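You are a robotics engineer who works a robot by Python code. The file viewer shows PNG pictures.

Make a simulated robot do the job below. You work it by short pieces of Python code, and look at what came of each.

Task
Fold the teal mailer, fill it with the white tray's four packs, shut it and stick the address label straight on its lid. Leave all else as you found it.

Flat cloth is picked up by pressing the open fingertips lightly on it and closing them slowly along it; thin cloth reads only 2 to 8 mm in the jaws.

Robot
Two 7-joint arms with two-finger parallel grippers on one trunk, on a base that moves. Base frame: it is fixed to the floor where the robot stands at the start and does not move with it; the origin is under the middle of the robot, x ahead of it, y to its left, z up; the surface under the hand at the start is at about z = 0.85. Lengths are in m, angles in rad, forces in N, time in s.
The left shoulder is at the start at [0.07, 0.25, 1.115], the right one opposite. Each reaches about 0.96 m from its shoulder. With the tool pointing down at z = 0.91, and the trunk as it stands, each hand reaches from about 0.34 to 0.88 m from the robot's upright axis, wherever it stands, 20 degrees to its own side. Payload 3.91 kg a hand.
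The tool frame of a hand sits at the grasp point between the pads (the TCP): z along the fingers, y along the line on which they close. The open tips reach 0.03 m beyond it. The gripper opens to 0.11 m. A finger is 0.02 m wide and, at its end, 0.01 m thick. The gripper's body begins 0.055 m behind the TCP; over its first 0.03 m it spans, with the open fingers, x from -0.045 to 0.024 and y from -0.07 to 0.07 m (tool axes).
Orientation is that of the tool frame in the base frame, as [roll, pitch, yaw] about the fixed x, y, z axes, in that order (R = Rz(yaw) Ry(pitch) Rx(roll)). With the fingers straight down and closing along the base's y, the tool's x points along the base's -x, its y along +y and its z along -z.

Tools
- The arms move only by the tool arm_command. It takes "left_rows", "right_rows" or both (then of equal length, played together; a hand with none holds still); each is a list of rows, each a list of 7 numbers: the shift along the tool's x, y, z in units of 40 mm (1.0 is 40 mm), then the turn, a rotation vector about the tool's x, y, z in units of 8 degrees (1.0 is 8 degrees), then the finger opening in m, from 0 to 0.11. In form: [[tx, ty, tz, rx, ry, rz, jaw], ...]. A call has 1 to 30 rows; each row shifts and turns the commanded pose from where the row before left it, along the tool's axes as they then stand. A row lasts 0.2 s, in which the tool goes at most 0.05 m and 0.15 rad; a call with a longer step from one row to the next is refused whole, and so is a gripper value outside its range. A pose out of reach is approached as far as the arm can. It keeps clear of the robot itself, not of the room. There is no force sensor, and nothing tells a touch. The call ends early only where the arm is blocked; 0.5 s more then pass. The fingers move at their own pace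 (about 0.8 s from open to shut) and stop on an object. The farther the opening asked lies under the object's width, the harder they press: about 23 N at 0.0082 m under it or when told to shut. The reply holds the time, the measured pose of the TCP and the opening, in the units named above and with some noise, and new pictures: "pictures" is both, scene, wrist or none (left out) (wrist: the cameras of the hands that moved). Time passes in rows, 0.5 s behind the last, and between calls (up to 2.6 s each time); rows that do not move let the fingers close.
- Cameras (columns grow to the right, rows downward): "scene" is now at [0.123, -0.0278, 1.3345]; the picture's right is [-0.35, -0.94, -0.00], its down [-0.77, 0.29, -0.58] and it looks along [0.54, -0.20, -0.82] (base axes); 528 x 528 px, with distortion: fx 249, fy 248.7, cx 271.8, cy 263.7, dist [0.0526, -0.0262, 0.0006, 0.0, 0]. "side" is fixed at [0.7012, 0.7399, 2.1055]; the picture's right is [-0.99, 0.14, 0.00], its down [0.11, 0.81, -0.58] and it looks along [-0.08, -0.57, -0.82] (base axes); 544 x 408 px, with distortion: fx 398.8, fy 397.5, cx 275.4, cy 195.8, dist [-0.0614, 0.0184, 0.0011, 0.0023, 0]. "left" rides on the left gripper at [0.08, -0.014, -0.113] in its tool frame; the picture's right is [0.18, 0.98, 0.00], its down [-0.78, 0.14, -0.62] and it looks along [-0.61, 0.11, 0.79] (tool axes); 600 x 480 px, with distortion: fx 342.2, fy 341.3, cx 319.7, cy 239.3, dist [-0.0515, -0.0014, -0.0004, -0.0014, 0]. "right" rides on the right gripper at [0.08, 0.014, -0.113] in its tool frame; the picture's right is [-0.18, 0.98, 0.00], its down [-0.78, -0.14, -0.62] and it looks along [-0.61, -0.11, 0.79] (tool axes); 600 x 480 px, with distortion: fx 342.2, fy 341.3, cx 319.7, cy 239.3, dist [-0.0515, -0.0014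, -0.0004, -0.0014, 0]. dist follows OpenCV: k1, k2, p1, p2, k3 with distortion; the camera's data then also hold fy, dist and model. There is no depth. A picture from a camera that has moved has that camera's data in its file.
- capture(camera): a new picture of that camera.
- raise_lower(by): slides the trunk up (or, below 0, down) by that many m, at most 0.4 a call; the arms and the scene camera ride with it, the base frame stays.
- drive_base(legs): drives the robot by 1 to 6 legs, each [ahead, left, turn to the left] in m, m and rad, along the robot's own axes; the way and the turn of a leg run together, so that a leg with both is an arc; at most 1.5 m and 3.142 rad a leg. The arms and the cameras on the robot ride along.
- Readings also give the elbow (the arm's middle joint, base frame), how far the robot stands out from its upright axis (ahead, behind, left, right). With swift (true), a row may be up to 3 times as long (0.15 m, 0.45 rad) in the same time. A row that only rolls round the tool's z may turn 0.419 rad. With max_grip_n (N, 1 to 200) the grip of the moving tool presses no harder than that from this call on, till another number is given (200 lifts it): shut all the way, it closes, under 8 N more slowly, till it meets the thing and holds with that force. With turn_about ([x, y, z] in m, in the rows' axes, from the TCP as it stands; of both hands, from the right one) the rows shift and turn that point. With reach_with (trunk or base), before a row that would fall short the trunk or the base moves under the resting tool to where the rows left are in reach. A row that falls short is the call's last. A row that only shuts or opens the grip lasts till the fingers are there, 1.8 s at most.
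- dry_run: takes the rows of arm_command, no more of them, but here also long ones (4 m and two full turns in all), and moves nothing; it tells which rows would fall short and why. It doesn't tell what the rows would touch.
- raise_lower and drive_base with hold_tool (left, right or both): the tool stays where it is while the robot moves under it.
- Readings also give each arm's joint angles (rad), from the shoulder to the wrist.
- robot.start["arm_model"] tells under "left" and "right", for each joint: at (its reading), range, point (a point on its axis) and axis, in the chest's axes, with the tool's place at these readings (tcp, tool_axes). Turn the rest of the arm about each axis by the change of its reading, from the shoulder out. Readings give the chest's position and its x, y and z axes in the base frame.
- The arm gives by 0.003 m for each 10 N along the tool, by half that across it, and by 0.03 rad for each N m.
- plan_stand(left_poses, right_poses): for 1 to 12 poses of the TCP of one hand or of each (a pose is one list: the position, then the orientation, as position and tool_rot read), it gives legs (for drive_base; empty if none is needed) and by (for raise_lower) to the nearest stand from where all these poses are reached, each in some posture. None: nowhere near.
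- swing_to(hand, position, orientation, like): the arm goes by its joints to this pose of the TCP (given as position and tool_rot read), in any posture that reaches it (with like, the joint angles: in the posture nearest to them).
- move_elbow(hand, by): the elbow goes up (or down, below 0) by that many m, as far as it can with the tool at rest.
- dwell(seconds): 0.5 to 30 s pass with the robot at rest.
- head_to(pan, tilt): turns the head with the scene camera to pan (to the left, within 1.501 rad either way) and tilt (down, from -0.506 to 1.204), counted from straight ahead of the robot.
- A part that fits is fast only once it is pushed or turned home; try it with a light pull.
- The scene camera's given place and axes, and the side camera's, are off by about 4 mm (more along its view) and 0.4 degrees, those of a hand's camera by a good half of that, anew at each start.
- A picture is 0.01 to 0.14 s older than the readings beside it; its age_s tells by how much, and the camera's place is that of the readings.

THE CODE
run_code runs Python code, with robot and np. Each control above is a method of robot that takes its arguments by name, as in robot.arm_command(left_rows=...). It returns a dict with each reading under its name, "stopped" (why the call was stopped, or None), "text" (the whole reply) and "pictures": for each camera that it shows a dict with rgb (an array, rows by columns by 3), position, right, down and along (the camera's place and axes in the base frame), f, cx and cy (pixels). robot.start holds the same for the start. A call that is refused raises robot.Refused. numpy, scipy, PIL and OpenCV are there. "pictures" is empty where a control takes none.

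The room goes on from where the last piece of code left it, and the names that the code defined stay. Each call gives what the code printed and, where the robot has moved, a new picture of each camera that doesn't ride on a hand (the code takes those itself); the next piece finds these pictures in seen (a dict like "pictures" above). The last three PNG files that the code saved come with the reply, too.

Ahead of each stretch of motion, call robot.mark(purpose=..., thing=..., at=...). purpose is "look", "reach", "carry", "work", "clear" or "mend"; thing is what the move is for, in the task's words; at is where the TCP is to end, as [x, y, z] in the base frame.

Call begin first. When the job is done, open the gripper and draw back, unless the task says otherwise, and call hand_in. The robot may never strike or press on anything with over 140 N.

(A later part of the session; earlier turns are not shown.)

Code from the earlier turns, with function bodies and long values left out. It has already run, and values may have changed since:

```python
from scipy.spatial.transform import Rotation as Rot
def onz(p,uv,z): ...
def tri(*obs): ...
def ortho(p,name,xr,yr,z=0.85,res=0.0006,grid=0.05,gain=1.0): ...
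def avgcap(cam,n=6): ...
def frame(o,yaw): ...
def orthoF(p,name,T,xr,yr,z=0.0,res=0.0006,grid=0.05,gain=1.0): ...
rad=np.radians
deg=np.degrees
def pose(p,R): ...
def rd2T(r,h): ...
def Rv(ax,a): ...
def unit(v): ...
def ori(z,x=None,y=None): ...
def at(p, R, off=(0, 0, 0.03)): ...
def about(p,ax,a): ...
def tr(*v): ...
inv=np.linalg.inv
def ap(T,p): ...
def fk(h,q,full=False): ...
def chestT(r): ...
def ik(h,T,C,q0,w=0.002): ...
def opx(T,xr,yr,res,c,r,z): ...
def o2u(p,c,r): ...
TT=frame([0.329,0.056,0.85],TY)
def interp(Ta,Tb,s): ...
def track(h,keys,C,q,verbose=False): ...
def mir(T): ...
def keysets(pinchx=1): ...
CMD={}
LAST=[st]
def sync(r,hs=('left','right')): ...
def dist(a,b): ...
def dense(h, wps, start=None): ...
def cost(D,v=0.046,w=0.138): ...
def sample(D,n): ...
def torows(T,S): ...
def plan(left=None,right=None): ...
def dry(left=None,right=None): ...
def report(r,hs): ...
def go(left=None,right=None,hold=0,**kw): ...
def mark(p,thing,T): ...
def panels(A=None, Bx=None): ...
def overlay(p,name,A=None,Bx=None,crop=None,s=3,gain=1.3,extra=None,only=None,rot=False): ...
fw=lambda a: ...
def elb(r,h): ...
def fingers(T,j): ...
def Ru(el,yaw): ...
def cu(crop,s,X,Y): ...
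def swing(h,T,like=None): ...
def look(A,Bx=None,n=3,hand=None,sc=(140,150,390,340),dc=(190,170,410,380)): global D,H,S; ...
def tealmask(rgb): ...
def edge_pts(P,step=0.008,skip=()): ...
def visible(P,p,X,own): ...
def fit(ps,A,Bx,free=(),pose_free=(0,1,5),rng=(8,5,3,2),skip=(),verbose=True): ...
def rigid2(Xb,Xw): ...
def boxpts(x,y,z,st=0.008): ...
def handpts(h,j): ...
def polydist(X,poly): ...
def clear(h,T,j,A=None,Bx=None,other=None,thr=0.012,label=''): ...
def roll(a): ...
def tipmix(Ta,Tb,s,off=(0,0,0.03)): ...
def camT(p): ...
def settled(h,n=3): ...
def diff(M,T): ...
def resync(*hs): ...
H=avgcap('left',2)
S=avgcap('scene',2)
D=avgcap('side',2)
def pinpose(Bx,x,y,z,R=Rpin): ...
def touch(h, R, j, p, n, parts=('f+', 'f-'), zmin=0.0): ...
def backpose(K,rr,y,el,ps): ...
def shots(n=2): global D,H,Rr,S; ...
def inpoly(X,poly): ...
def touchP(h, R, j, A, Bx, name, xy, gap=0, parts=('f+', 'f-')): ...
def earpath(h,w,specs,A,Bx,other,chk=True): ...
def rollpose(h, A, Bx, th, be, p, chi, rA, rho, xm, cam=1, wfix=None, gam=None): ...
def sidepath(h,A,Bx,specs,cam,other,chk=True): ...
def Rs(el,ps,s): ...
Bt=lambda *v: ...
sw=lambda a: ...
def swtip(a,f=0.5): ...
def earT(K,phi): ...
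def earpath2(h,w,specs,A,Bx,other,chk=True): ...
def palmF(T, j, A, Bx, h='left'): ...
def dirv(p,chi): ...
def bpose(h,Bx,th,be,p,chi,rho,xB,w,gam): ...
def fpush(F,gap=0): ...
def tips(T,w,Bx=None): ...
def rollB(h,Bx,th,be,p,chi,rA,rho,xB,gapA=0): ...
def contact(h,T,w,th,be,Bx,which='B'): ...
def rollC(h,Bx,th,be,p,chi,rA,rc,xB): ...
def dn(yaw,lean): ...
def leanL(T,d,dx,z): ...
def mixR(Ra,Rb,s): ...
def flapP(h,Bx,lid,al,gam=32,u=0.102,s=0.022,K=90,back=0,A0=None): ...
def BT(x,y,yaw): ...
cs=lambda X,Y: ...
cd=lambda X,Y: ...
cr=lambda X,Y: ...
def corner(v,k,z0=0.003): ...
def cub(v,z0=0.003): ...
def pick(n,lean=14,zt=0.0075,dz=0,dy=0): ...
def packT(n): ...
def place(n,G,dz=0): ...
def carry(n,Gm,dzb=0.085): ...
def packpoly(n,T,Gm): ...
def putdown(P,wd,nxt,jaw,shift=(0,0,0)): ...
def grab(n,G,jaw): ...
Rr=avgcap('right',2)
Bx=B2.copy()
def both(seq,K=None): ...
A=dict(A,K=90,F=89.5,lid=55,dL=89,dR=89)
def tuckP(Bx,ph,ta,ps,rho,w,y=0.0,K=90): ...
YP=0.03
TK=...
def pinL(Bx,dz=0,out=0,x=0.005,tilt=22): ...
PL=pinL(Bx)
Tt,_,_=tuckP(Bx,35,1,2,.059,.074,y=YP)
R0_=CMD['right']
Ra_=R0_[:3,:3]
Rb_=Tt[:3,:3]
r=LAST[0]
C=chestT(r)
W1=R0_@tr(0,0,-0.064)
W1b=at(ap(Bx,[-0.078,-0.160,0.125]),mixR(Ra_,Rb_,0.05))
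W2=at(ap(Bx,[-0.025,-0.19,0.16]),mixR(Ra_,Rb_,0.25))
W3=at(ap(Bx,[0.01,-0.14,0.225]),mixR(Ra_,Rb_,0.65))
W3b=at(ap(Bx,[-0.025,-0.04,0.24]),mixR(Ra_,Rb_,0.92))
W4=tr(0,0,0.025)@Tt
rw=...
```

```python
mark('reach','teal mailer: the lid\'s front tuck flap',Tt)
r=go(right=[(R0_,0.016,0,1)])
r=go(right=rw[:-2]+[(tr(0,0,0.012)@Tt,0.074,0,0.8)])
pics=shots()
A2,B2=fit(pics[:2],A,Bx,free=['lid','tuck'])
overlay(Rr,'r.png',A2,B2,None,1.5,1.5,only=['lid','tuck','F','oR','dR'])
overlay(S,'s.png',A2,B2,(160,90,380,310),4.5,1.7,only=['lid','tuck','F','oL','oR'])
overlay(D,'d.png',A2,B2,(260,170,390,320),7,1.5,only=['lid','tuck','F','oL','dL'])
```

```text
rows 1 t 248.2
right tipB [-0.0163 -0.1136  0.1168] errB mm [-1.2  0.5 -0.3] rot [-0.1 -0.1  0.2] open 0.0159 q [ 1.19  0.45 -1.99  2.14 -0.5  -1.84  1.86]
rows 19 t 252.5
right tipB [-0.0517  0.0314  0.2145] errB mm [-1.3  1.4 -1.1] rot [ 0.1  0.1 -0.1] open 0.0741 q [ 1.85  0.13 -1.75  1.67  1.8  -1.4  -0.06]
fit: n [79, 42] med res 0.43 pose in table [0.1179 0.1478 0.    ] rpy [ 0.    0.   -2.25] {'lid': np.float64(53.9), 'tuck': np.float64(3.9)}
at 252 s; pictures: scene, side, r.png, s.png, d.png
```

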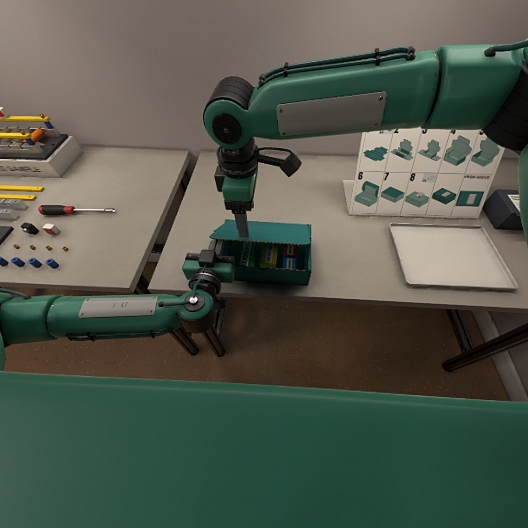

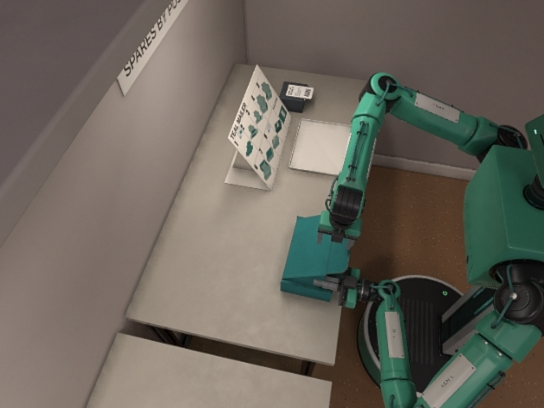

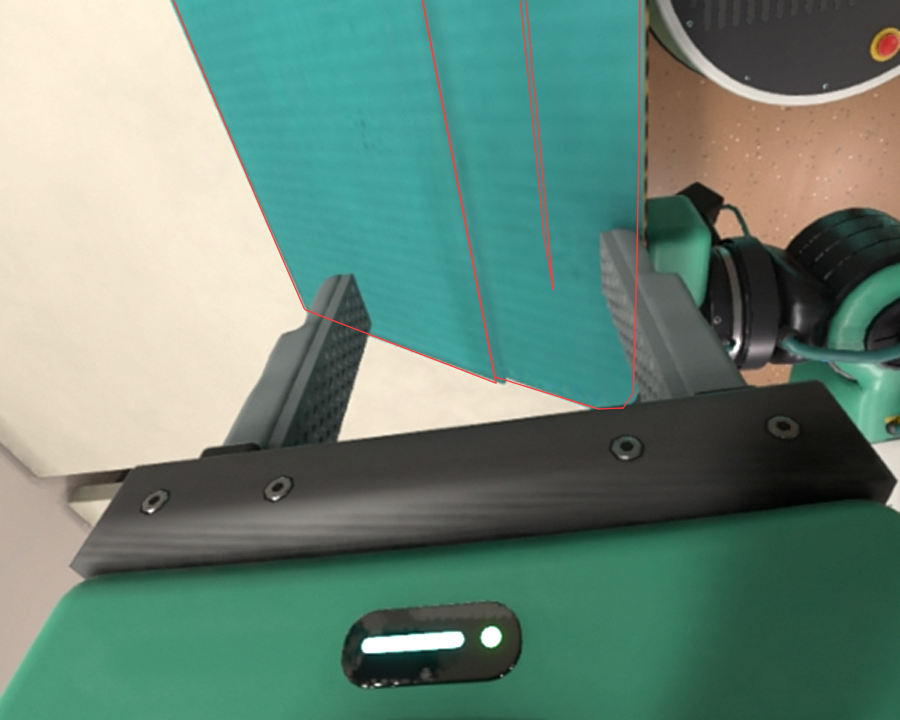

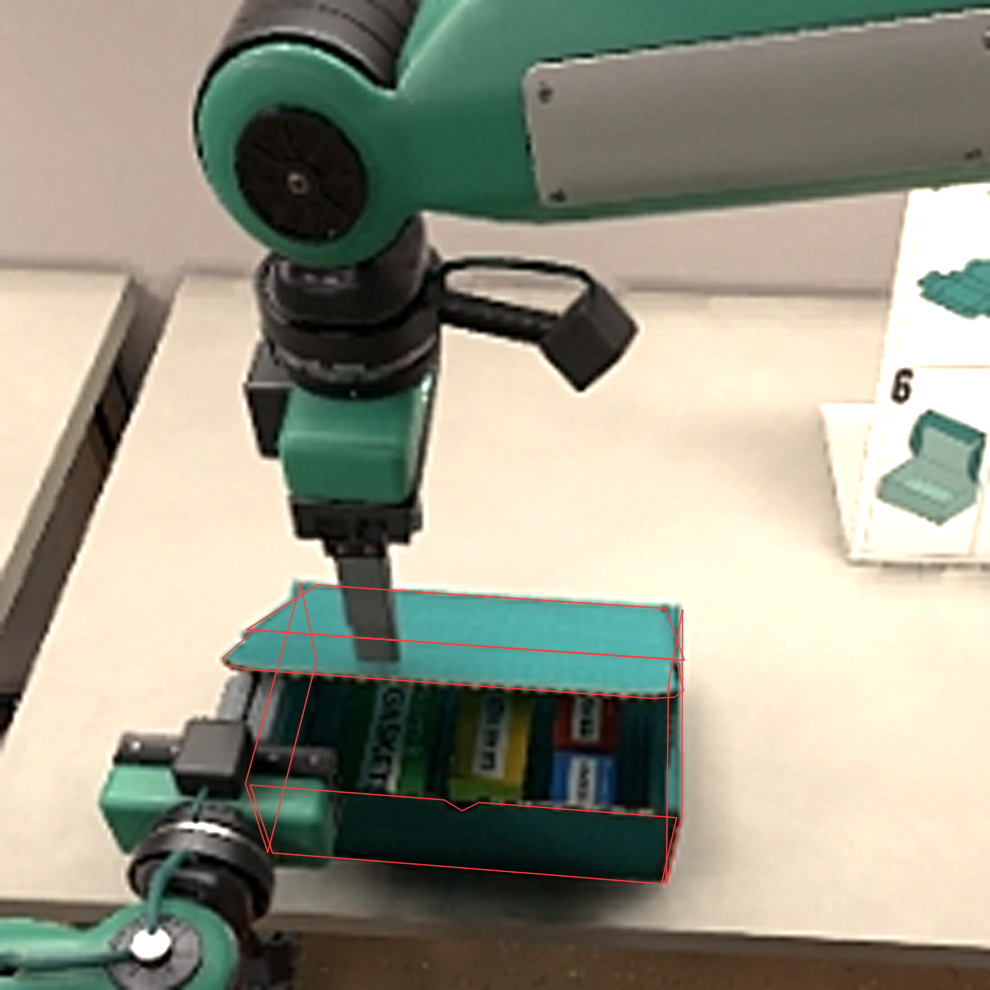

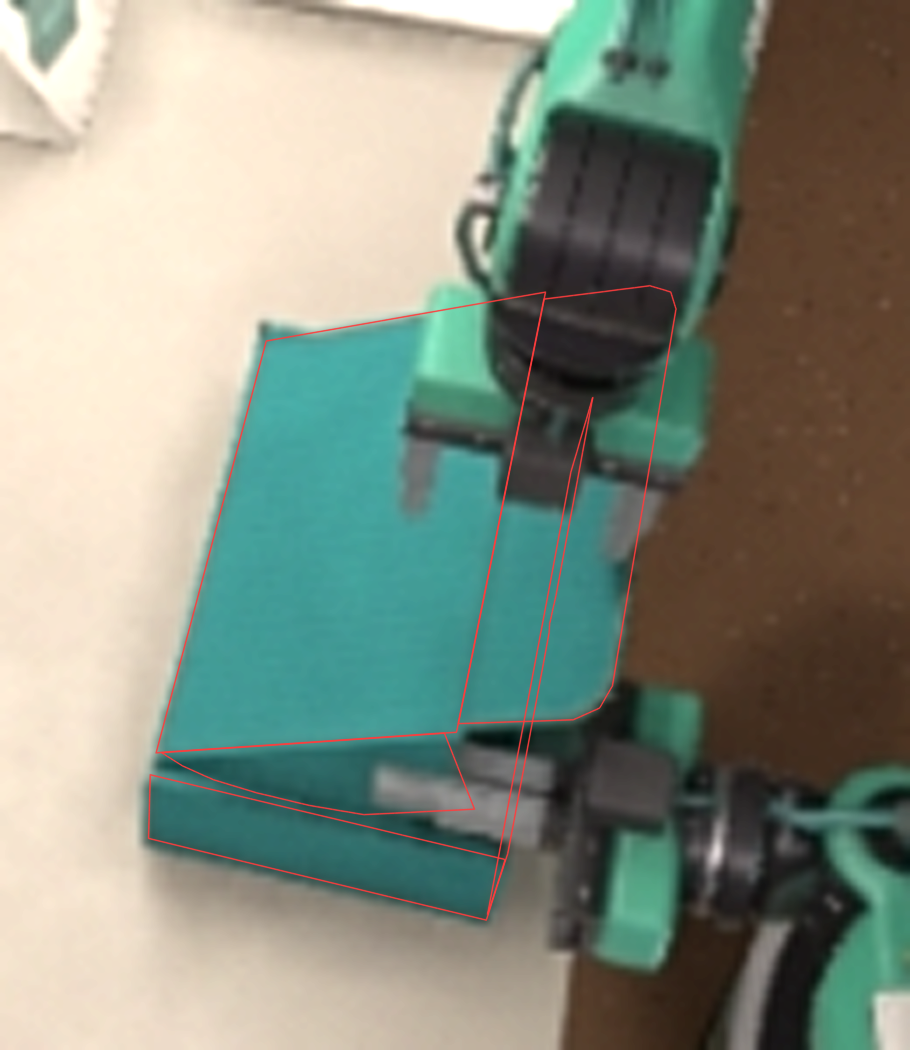

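```python
Bm=TT@frame([0.1172,0.1495,0],rad(-1.7))
T1,_,_=tuckP(Bm,35,6,3,.059,.074,y=YP)
L0_=CMD['left'];PLp=pinL(Bm,0.018,0.016);Ra_=L0_[:3,:3];Rb_=PLp[:3,:3]
lw=[(L0_@tr(0,0,-0.064),0.016,0.2,0.7),(at(ap(Bm,[-0.078,0.160,0.125]),mixR(Ra_,Rb_,0.06)),0.02,0.45,0.8),(at(ap(Bm,[-0.025,0.185,0.13]),mixR(Ra_,Rb_,0.4)),0.045,0.45,1),(PLp,0.07,0,1)]
for i,(T,j) in enumerate(plan(left=lw)['left']): clear('left',T,j,dict(A,tuck=6),Bm,other=(T1,0.074),thr=0.018,label=str(i)+str(np.round(ap(inv(Bx),ap(T,[0,0,.03])),3)))
d_=dry(left=lw)
if 'every row' in d_['text']:
    mark('work','teal mailer: hold the lid down by its tuck flap',T1)
    r=go(right=[(T1,0.074,0,0.3)])
    mark('reach','teal mailer: steady it by the left wall',pinL(Bm))
    r=go(left=[(L0_,0.016,0,1)])
    r=go(left=lw)
    pics=shots()
    A2,B2=fit(pics,dict(A,tuck=6),Bm,free=['lid','tuck','F'])
    overlay(H,'h.png',A2,B2,None,1.5,1.5,only=['lid','tuck','F','oL','iL','dL'])
    overlay(Rr,'r.png',A2,B2,None,1.5,1.5,only=['lid','tuck','F','oR','dR'])
    overlay(S,'s.png',A2,B2,(160,90,380,310),4.5,1.7,only=['lid','tuck','F','oL','oR'])
```

```text
0[-0.031  0.114  0.118] f+/dL 1, f-/dL -1
1[-0.062  0.114  0.119] f+/dL 6, f-/dL 6
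2[-0.078  0.135  0.122] 
3[-0.069  0.157  0.125] 
4[-0.058  0.166  0.127] 
5[-0.047  0.171  0.128] 
6[-0.036  0.175  0.128] 
7[-0.028  0.175  0.126] 
8[-0.022  0.174  0.124] 
9[-0.016  0.171  0.12 ] 
10[-0.012  0.167  0.116] 
11[-0.008  0.162  0.112] 
12[-0.005  0.158  0.108] 
13[-0.001  0.153  0.104] 
14[0.002 0.15  0.1  ] 
15[0.005 0.146 0.096] 
16[0.007 0.144 0.095] 
dry n=17: every row is in reach
rows 2 t 253.2
right tipB [-0.0523  0.031   0.2015] errB mm [-0.1  1.9  1.5] rot [0.1 0.  0. ] open 0.0745 q [ 1.84  0.13 -1.77  1.68  1.77 -1.38 -0.03]
rows 1 t 254.5
left tipB [-0.0138  0.1151  0.1173] errB mm [1.4 0.9 0.3] rot [-0.2  0.   0. ] open 0.0162 q [ 0.77  0.82 -1.53  2.24 -0.73 -1.41  1.65]
rows 17 t 258.7
left tipB [0.0105 0.1438 0.0953] errB mm [ 3.5 -0.4  0.6] rot [-0.5  0.2  0.1] open 0.0703 q [ 1.75  0.84 -2.04  1.78  1.94 -0.95 -0.84]
fit: n [97, 48, 7, 14] med res 0.39 pose in table [0.1176 0.148  0.    ] rpy [ 0.    0.   -2.12] {'lid': np.float64(54.5), 'tuck': np.float64(7.7), 'F': np.float64(90.3)}
at 259 s; pictures: scene, side, h.png, r.png, s.png
```

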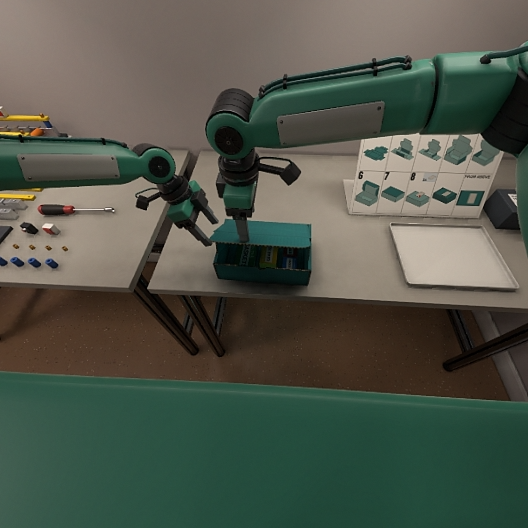

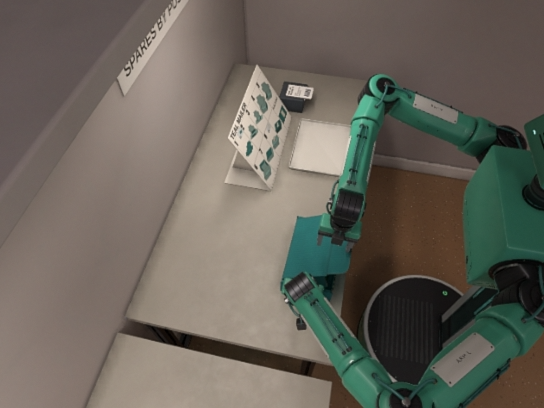

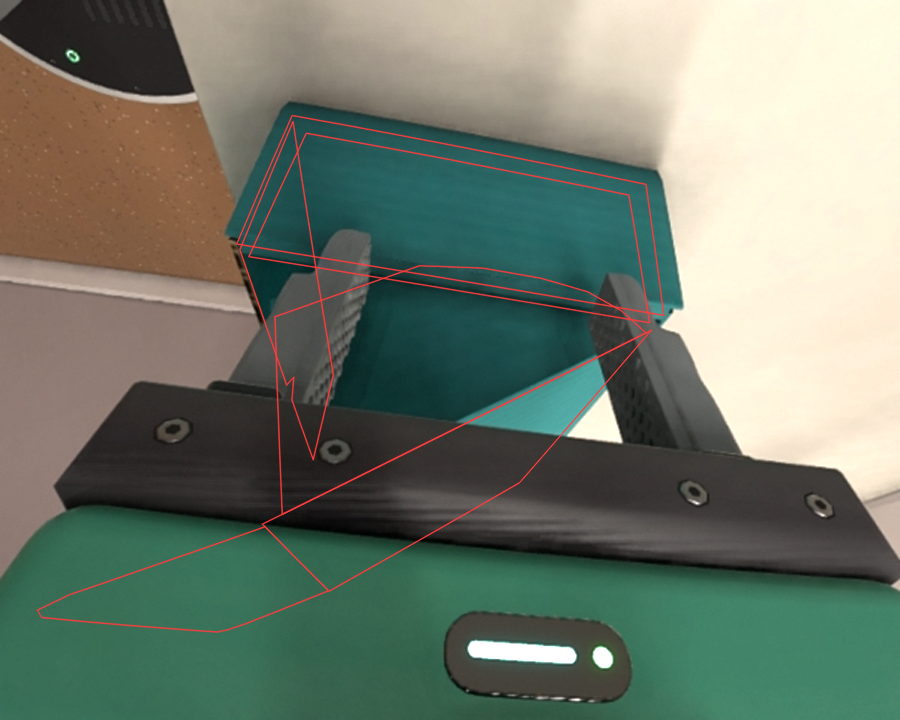

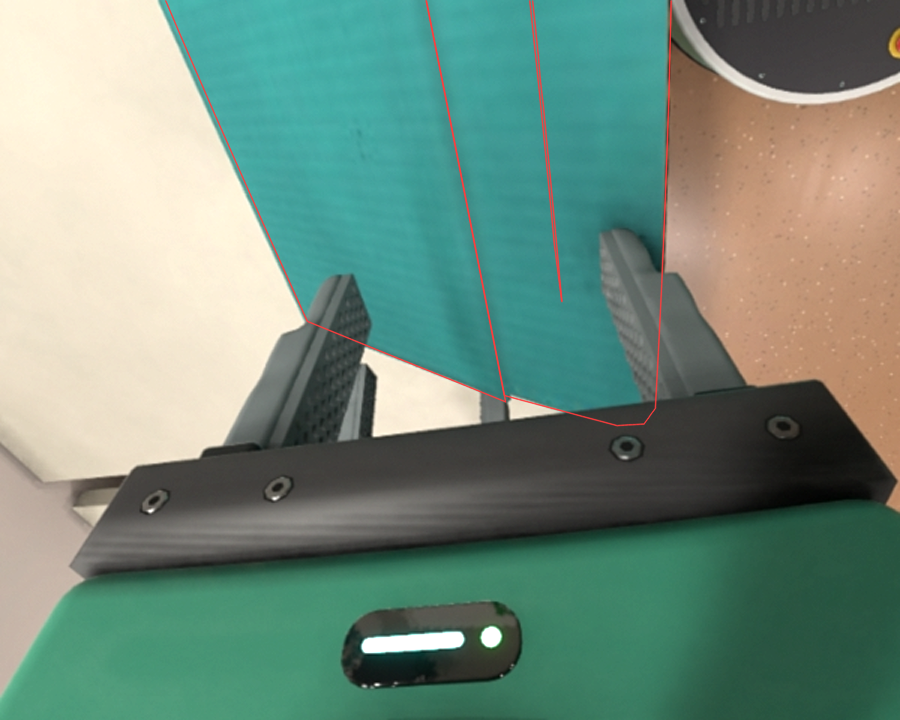

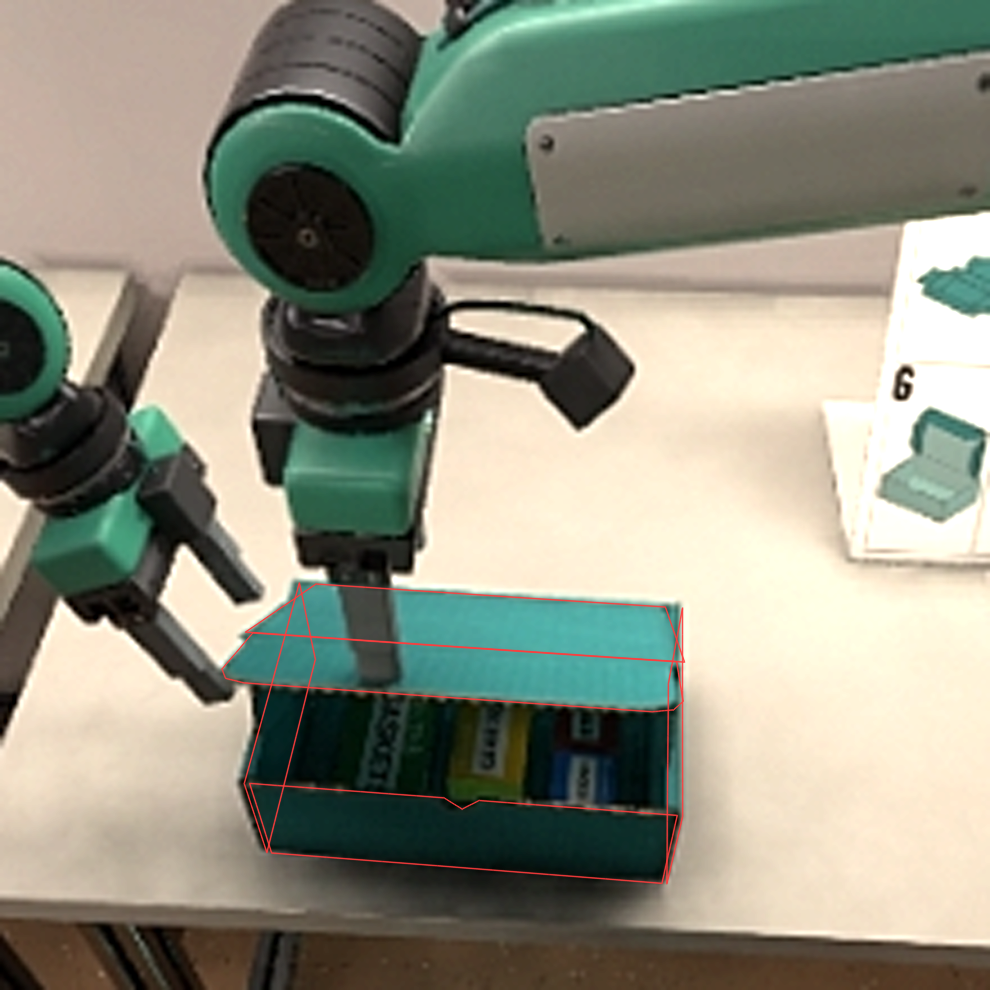

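```python
Hh=avgcap('left',3)
for uv,z in(((226,235),0.0765),((683,308),0.0765),((288,102),0.001),((661,171),0.001)):
    print(np.round(ap(inv(B2),onz(Hh,cr(*uv),0.85+z)),4),np.round(ap(inv(Bx),onz(Hh,cr(*uv),0.85+z)),4))
print(tips(settled('left',2)[0],0.07,B2))
```

```text
[-0.0837  0.1288  0.0765] [-0.0804  0.1272  0.0765]
[0.086  0.1312 0.0765] [0.0893 0.1268 0.0765]
[-0.0819  0.1308  0.001 ] [-0.0786  0.1292  0.001 ]
[0.0848 0.1332 0.001 ] [0.0881 0.1288 0.001 ]
[[ 0.0447  0.1478  0.0943]
 [-0.0353  0.1473  0.0948]]
at 259 s; pictures: none, as the robot has not moved
```

```python
Bl=B2@frame([0.0,0.0025,0],rad(0.7))
Bm=B2@frame([0.0003,0.0012,0],rad(0.35))
resync('left')
mark('work','teal mailer: steady it by the left wall',pinL(Bl,-0.005))
r=go(left=[(pinL(Bl,0.006,0.0),0.07,0.3,0.5),(pinL(Bl,-0.006,0.0),0.07,0,0.25)])
TP=[(tuckP(Bm,*sp,y=YP)[0],sp[-1]) for sp in TK]
mark('work','teal mailer: fold the tuck flap',TP[4][0])
r=go(right=[(T,w,0.45,0.3) for T,w in TP[1:4]]+[(TP[4][0],TP[4][1],0,0.3)])
pics=shots()
A2,B2=fit(pics,dict(A,lid=57,tuck=70),Bm,free=['lid','tuck','F'])
overlay(H,'h.png',A2,B2,None,1.5,1.5,only=['lid','tuck','F','oL','iL','dL'])
overlay(Rr,'r.png',A2,B2,None,1.5,1.5,only=['lid','tuck','F','oR','dR'])
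overlay(S,'s.png',A2,B2,(160,90,380,310),4.5,1.7,only=['lid','tuck','F','oL','oR'])
```

```text
rows 2 t 259.5
left tipB [0.0092 0.1291 0.0759] errB mm [ 2.5 -0.3  5.2] rot [-0.3 -0.1 -0.3] open 0.0701 q [ 1.72  0.8  -2.05  1.77  1.9  -0.89 -0.82]
rows 6 t 261.2
right tipB [-0.0558  0.029   0.1489] errB mm [0.8 0.2 2.7] rot [ 0.1  0.3 -0.2] open 0.0742 q [ 1.86  0.09 -1.92  1.86  1.43 -1.26  0.26]
fit: n [52, 25, 16, 4] med res 0.32 pose in table [0.125  0.1515 0.    ] rpy [ 0.    0.   -1.49] {'lid': np.float64(65.6), 'tuck': np.float64(60.6), 'F': np.float64(80.1)}
at 261 s; pictures: scene, side, h.png, r.png, s.png
```

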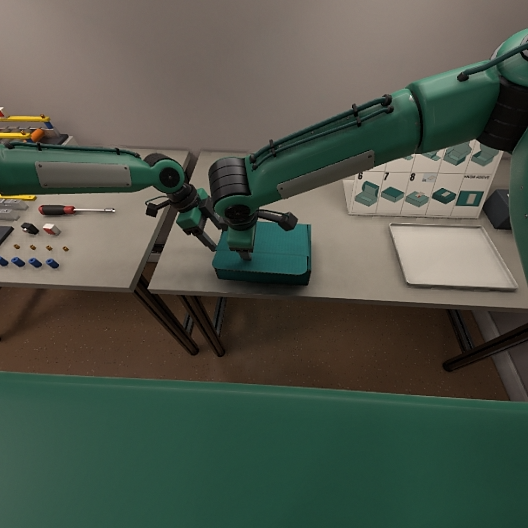

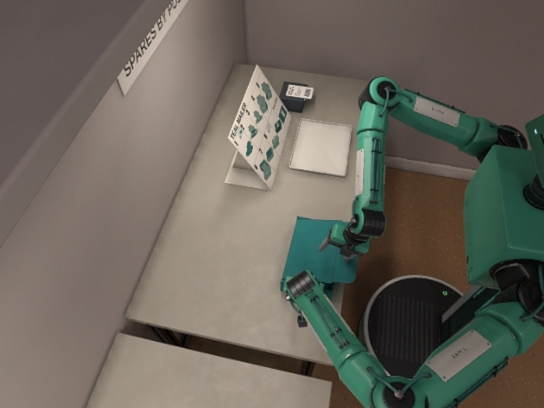

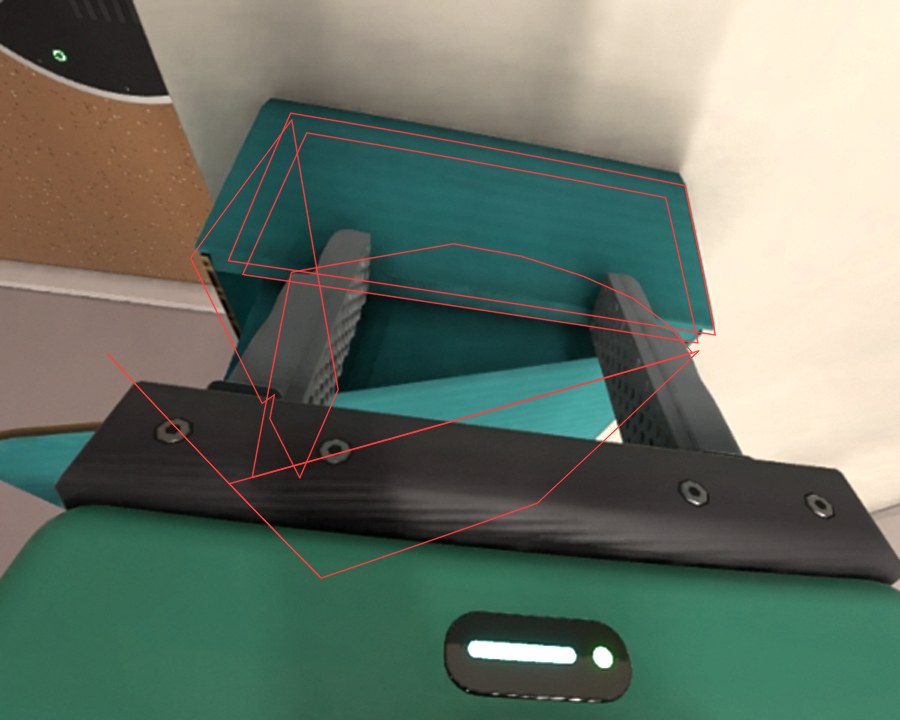

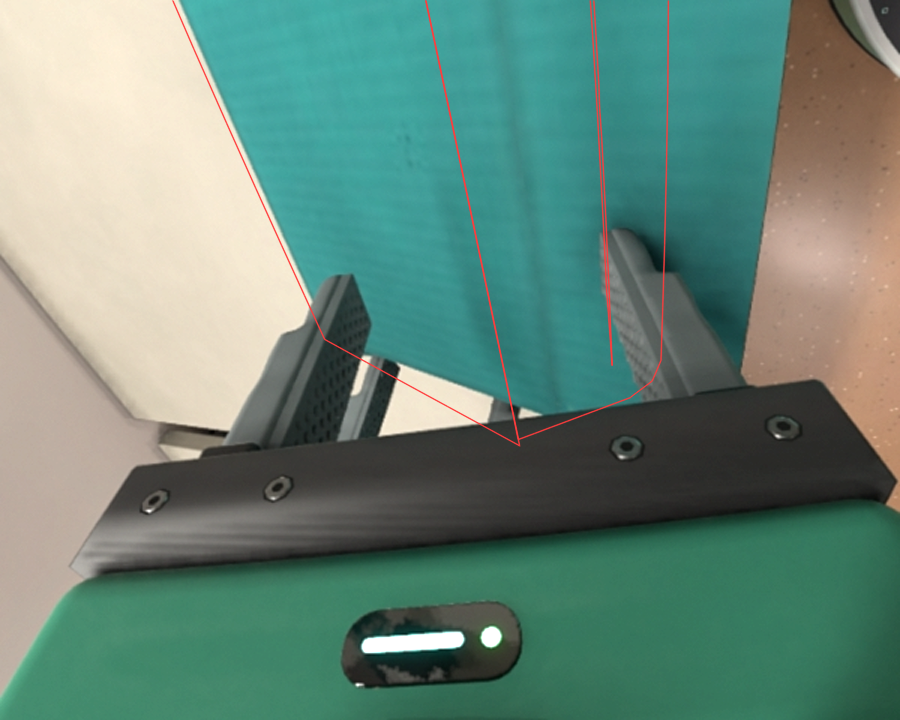

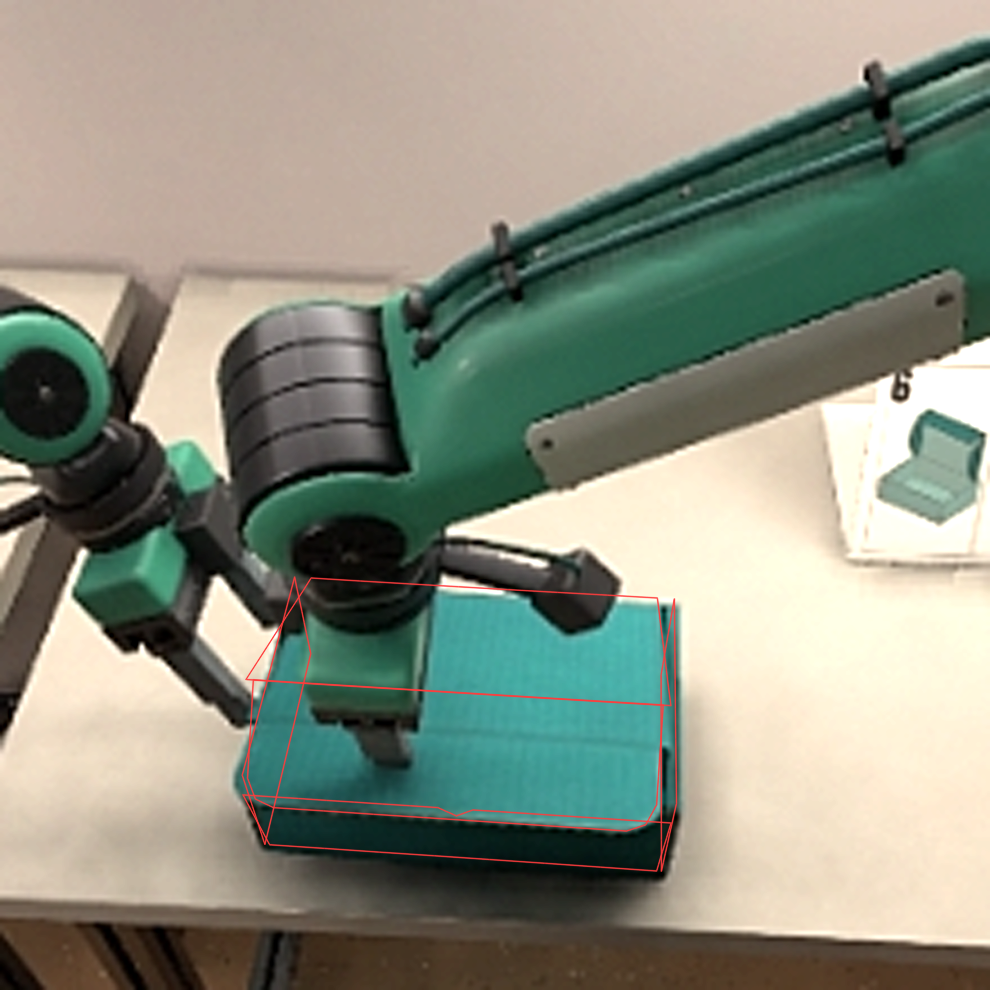

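```python
A2,B2=fit(pics,dict(A,lid=71,tuck=12),Bm,free=['lid','tuck'],pose_free=())
A3,B3=fit(pics,A2,Bm,free=['lid','tuck'],rng=(3,2))
overlay(H,'h.png',A2,B2,None,1.5,1.5,only=['lid','tuck','F','oL','iL','dL'])
overlay(Rr,'r.png',A2,B2,None,1.5,1.5,only=['lid','tuck','F','oR','dR'])
overlay(S,'s.png',A2,B2,(160,90,380,310),4.5,1.7,only=['lid','tuck','F','oL','oR'])
print(tips(settled('right',2)[0],0.074,Bm))
```

```text
fit: n [65, 46, 16, 14] med res 0.63 pose in table [0.1179 0.1492 0.    ] rpy [ 0.    0.   -1.77] {'lid': np.float64(72.9), 'tuck': np.float64(2.5)}
fit: n [66, 45, 19, 13] med res 0.49 pose in table [0.1158 0.1464 0.    ] rpy [ 0.    0.   -2.92] {'lid': np.float64(72.7), 'tuck': np.float64(1.0)}
[[-0.0989  0.0311  0.136 ]
 [-0.0193  0.0309  0.1629]]
at 261 s; pictures: h.png, r.png, s.png
```

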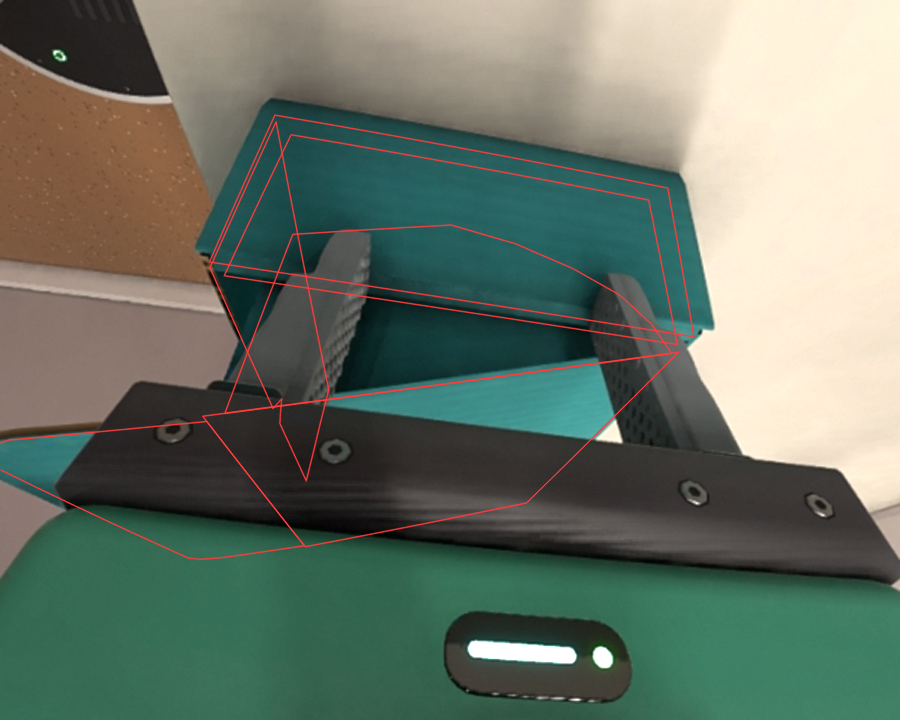

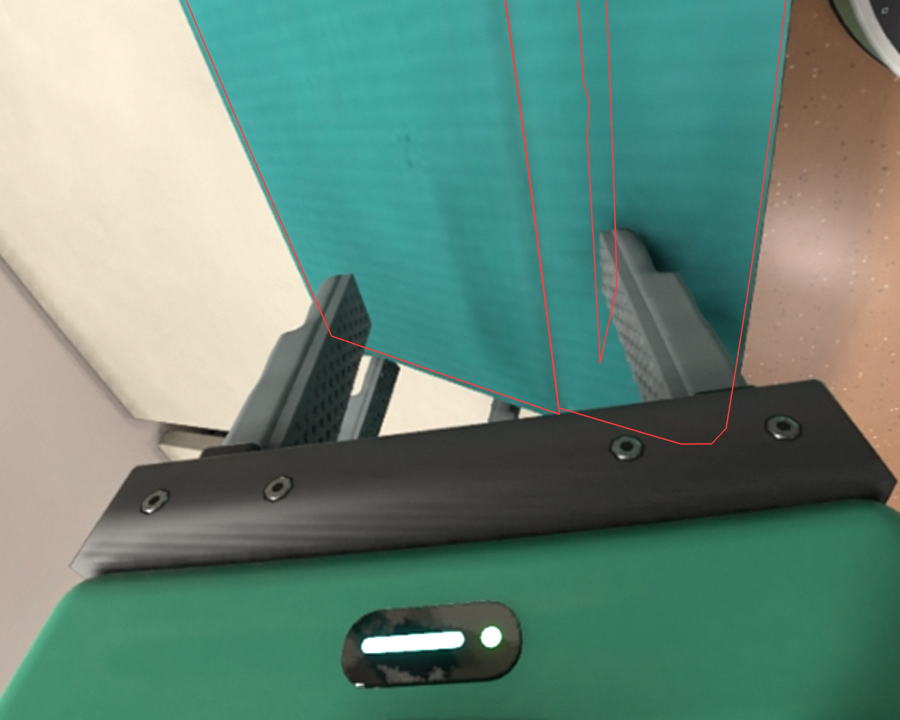

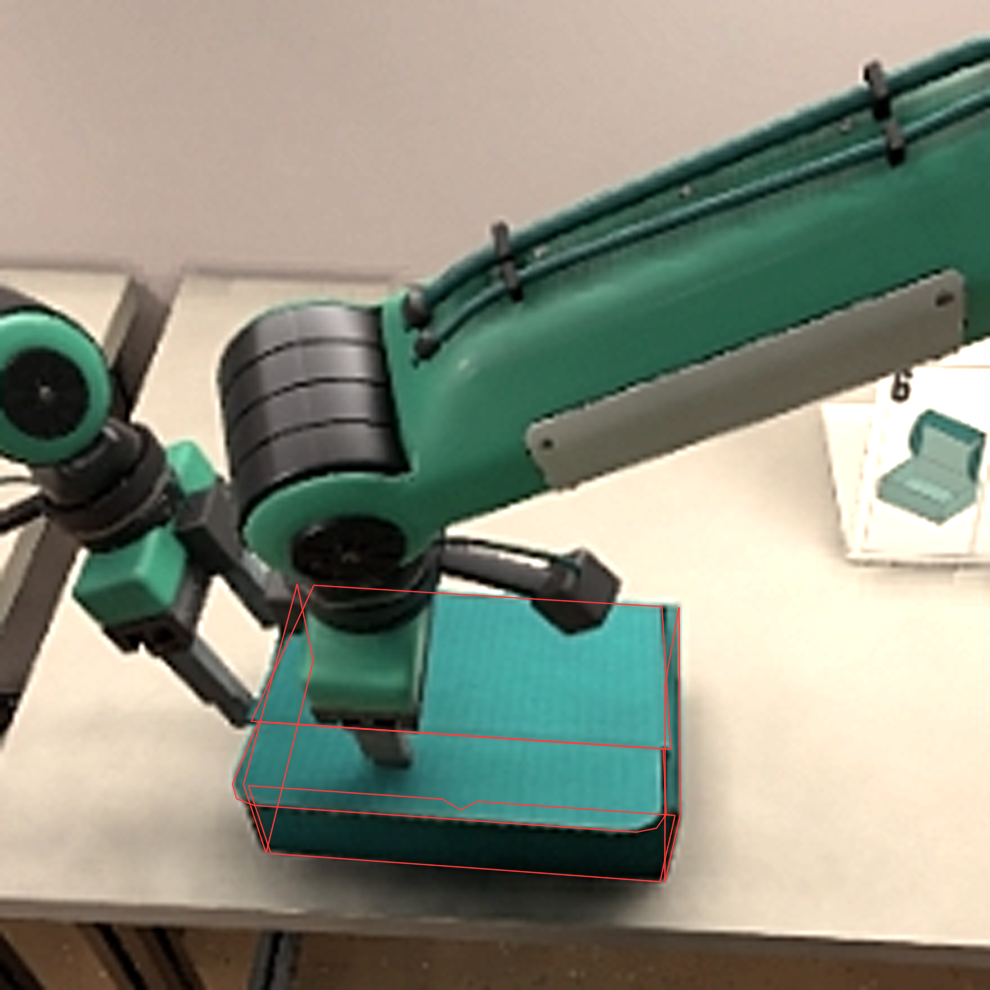

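```python
T2,_,_=tuckP(Bm,19.5,1,15,.058,.074,y=YP)
mark('mend','teal mailer: crease the tuck flap over the front wall',T2)
r=go(right=[(tr(0,0,0.006)@CMD['right'],0.074,0.45,0.3),(T2,0.074,0,0.4)])
pics=shots()
A2,B2=fit(pics,dict(A,lid=72,tuck=1),Bm,free=['lid','tuck'],pose_free=())
overlay(H,'h.png',A2,B2,None,1.5,1.5,only=['lid','tuck','F','oL','iL','dL'])
overlay(Rr,'r.png',A2,B2,None,1.5,1.5,only=['lid','tuck','F','oR','dR'])
print(tips(settled('right',2)[0],0.074,Bm),tips(T2,0.074,Bm))
```

```text
rows 2 t 262.0
right tipB [-0.0762  0.0298  0.164 ] errB mm [-0.   0.7  2.5] rot [0.2 0.  0.2] open 0.0741 q [ 1.87  0.1  -1.87  1.88  1.51 -1.28  0.24]
fit: n [88, 45, 14, 15] med res 0.37 pose in table [0.1179 0.1492 0.    ] rpy [ 0.    0.   -1.77] {'lid': np.float64(68.8), 'tuck': np.float64(4.9)}
[[-0.1192  0.0312  0.1536]
 [-0.0381  0.0316  0.1754]] [[-0.1186  0.03    0.1507]
 [-0.0374  0.03    0.1724]]
at 262 s; pictures: scene, side, h.png, r.png
```

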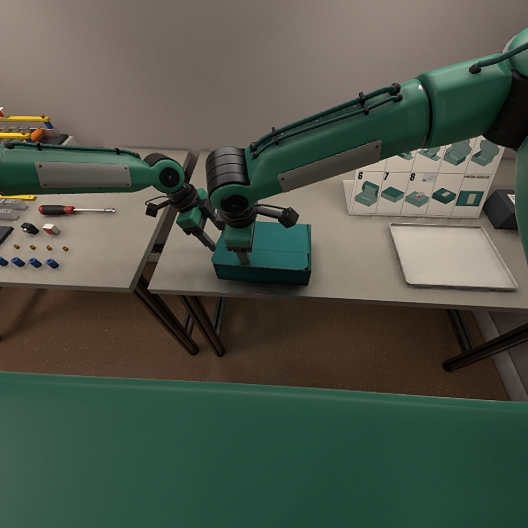

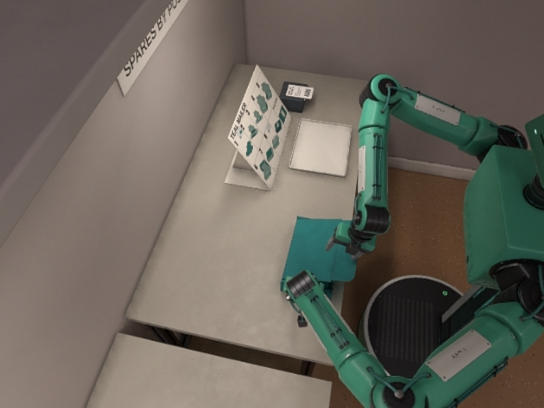

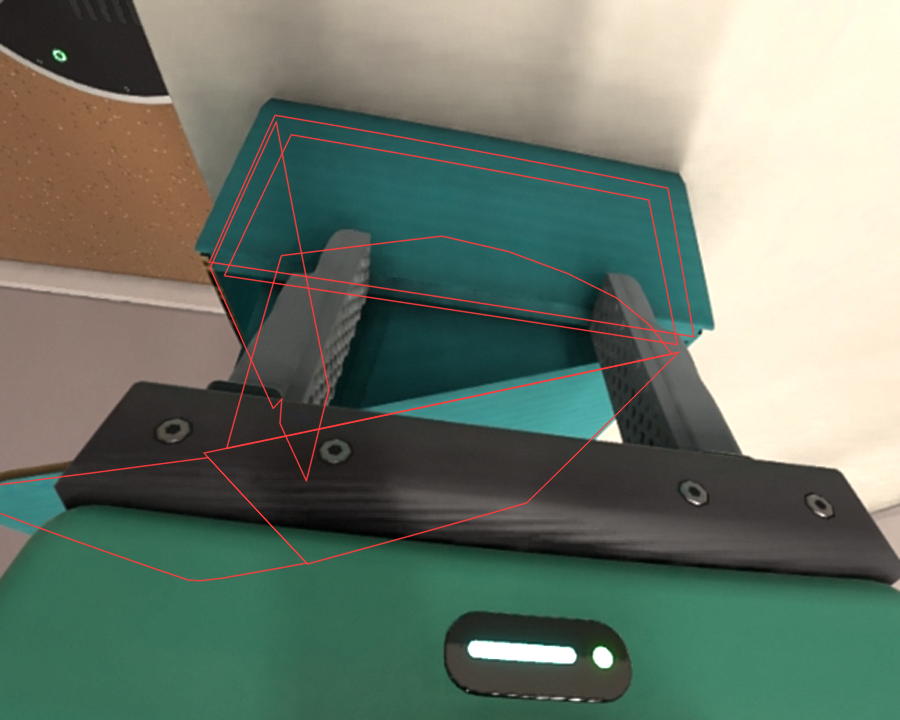

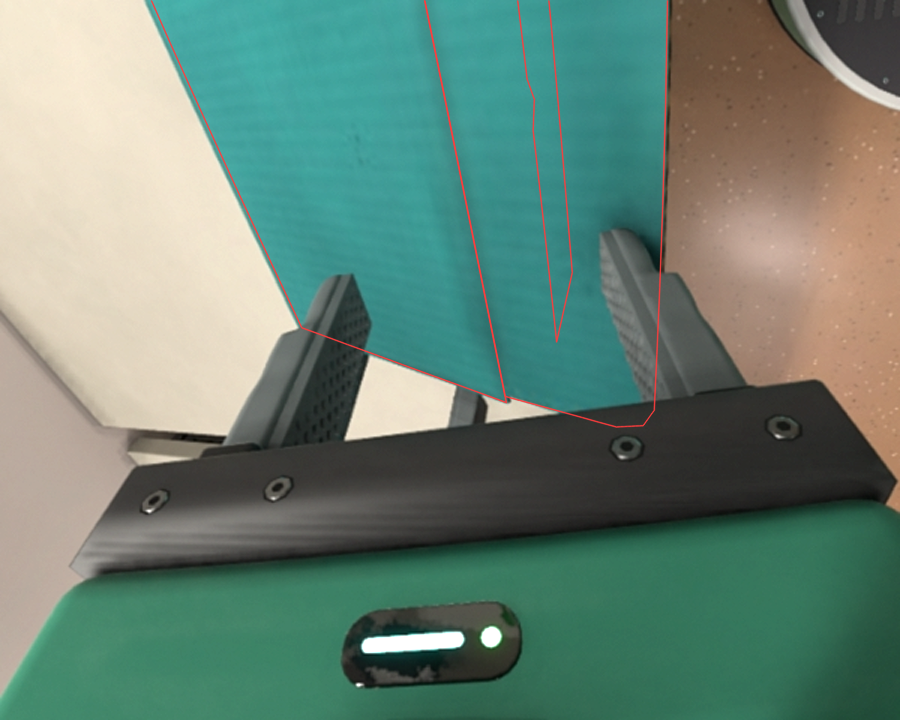

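```python
FB=[(10,3,15,.058,.076),(1,4,16,.058,.076),(1.2,21,22,.058,.078),(2.1,42,33,.049,.08),(3.3,58,40,.049,.08),(4.8,68,42,.049,.08)]
LFT=[(8,76,41,.048,.08),(13,85,38,.048,.078),(20,94,33,.048,.074),(27,103,28,.048,.07),(30,110,26,.048,.064)]
FP=[]
for sp in FB+LFT:
    T,g,a=tuckP(Bm,*sp,y=YP);FP.append((T,sp[-1]))
    print(sp,tips(T,sp[-1],Bm).tolist(),'A(u,gap)',g,'tuck tip',np.round(ap(inv(Bm),panels(a,Bm)[0]['tuck'][3])[[0,2]],4))
    clear('right',T,sp[-1],a,Bm,other=(CMD['left'],0.07),thr=0.008,label='      ')
d_=dry(right=[(T,w,0.45,0.3) for T,w in FP])
```

```text
(10, 3, 15, 0.058, 0.076) [[-0.1281, 0.03, 0.114], [-0.0451, 0.03, 0.1362]] A(u,gap) [0.1391 0.0333] tuck tip [-0.1431  0.1124]
       f+/tuck 0
(1, 4, 16, 0.058, 0.076) [[-0.1312, 0.03, 0.0791], [-0.0485, 0.03, 0.1028]] A(u,gap) [0.1347 0.0211] tuck tip [-0.1459  0.0757]
       f+/tuck 0
(1.2, 21, 22, 0.058, 0.078) [[-0.1315, 0.03, 0.0623], [-0.05, 0.03, 0.0953]] A(u,gap) [0.1359 0.0126] tuck tip [-0.1419  0.0568]
       f+/tuck -0
(2.1, 42, 33, 0.049, 0.08) [[-0.1206, 0.03, 0.0493], [-0.0452, 0.03, 0.0983]] A(u,gap) [0.131  0.0128] tuck tip [-0.1301  0.0387]
       f+/tuck 0
(3.3, 58, 40, 0.049, 0.08) [[-0.1111, 0.03, 0.0433], [-0.0422, 0.03, 0.1012]] A(u,gap) [0.128  0.0126] tuck tip [-0.117   0.0302]
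       f+/tuck 0
(4.8, 68, 42, 0.049, 0.08) [[-0.1046, 0.03, 0.0434], [-0.0377, 0.03, 0.1036]] A(u,gap) [0.124  0.0119] tuck tip [-0.1081  0.0291]
       f+/tuck -0
(8, 76, 41, 0.048, 0.08) [[-0.0996, 0.03, 0.0514], [-0.0317, 0.03, 0.1105]] A(u,gap) [0.1196 0.0127] tuck tip [-0.1019  0.0356]
       f+/tuck 0
(13, 85, 38, 0.048, 0.078) [[-0.0941, 0.03, 0.064], [-0.0248, 0.03, 0.1182]] A(u,gap) [0.1156 0.0114] tuck tip [-0.0949  0.0476]
       f+/F 7, f+/tuck 0
(20, 94, 33, 0.048, 0.074) [[-0.0873, 0.03, 0.0824], [-0.0168, 0.03, 0.1282]] A(u,gap) [0.1126 0.0096] tuck tip [-0.0872  0.0655]
       f+/F 7, f+/tuck 0
(27, 103, 28, 0.048, 0.07) [[-0.0782, 0.03, 0.1001], [-0.0075, 0.03, 0.1377]] A(u,gap) [0.1095 0.0087] tuck tip [-0.0771  0.0827]
       f+/tuck -0
(30, 110, 26, 0.048, 0.064) [[-0.071, 0.03, 0.1068], [-0.0045, 0.03, 0.1392]] A(u,gap) [0.1082 0.0059] tuck tip [-0.0685  0.089 ]
       f+/tuck -0, f-/lid 6
dry n=18: every row is in reach
at 262 s; pictures: scene, side
```

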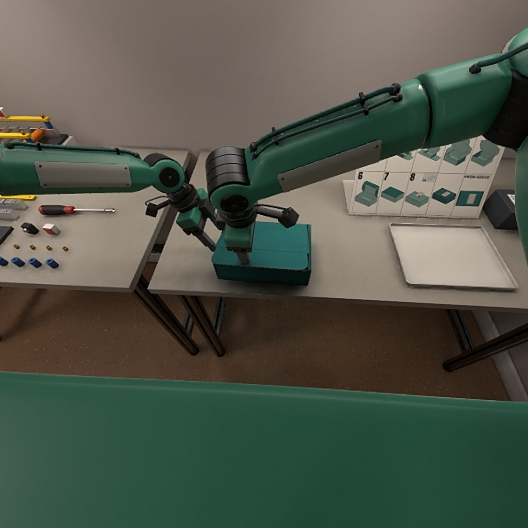

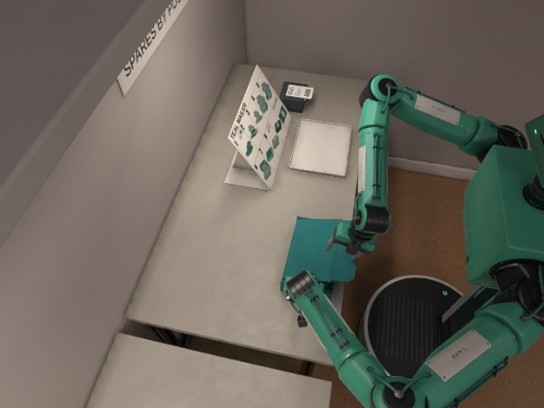

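```python
mark('work','teal mailer: crease the tuck flap over the front wall',FP[5][0])
r=go(right=[(FP[0][0],FP[0][1],0.45,0.55),(FP[1][0],FP[1][1],0.45,0.45)]+[(T,w,0.45,0.3) for T,w in FP[2:5]]+[(FP[5][0],FP[5][1],0,0.25)])
report(r,['left'])
pics=shots()
A2,B2=fit(pics,dict(A,lid=85,tuck=68),Bm,free=['lid','tuck'],pose_free=())
overlay(H,'h.png',A2,B2,None,1.5,1.5,only=['lid','tuck','F','oL','iL'])
overlay(Rr,'r.png',A2,B2,None,1.5,1.5,only=['lid','tuck','F','oR'])
overlay(S,'s.png',A2,B2,(160,130,380,350),4.5,1.7,only=['lid','tuck','F','oL','oR'])
print(tips(settled('right',2)[0],0.08,Bm))
```

```text
rows 12 t 264.8
right tipB [-0.0739  0.0296  0.0727] errB mm [-4.2  0.6 -0.6] rot [-0.1  0.7  0.1] open 0.0805 q [ 1.79 -0.09 -2.15  1.98  0.9  -1.38  0.76]
left tipB [0.0095 0.1313 0.0766] errB mm [2.6 1.9 6. ] rot [-0.2 -0.3 -0. ] open 0.0697 q [ 1.72  0.8  -2.05  1.77  1.89 -0.9  -0.81]
fit: n [40, 43, 34, 6] med res 0.61 pose in table [0.1179 0.1492 0.    ] rpy [ 0.    0.   -1.77] {'lid': np.float64(87.7), 'tuck': np.float64(54.0)}
[[-0.1094  0.03    0.0419]
 [-0.0418  0.0304  0.1014]]
at 265 s; pictures: scene, side, h.png, r.png, s.png
```

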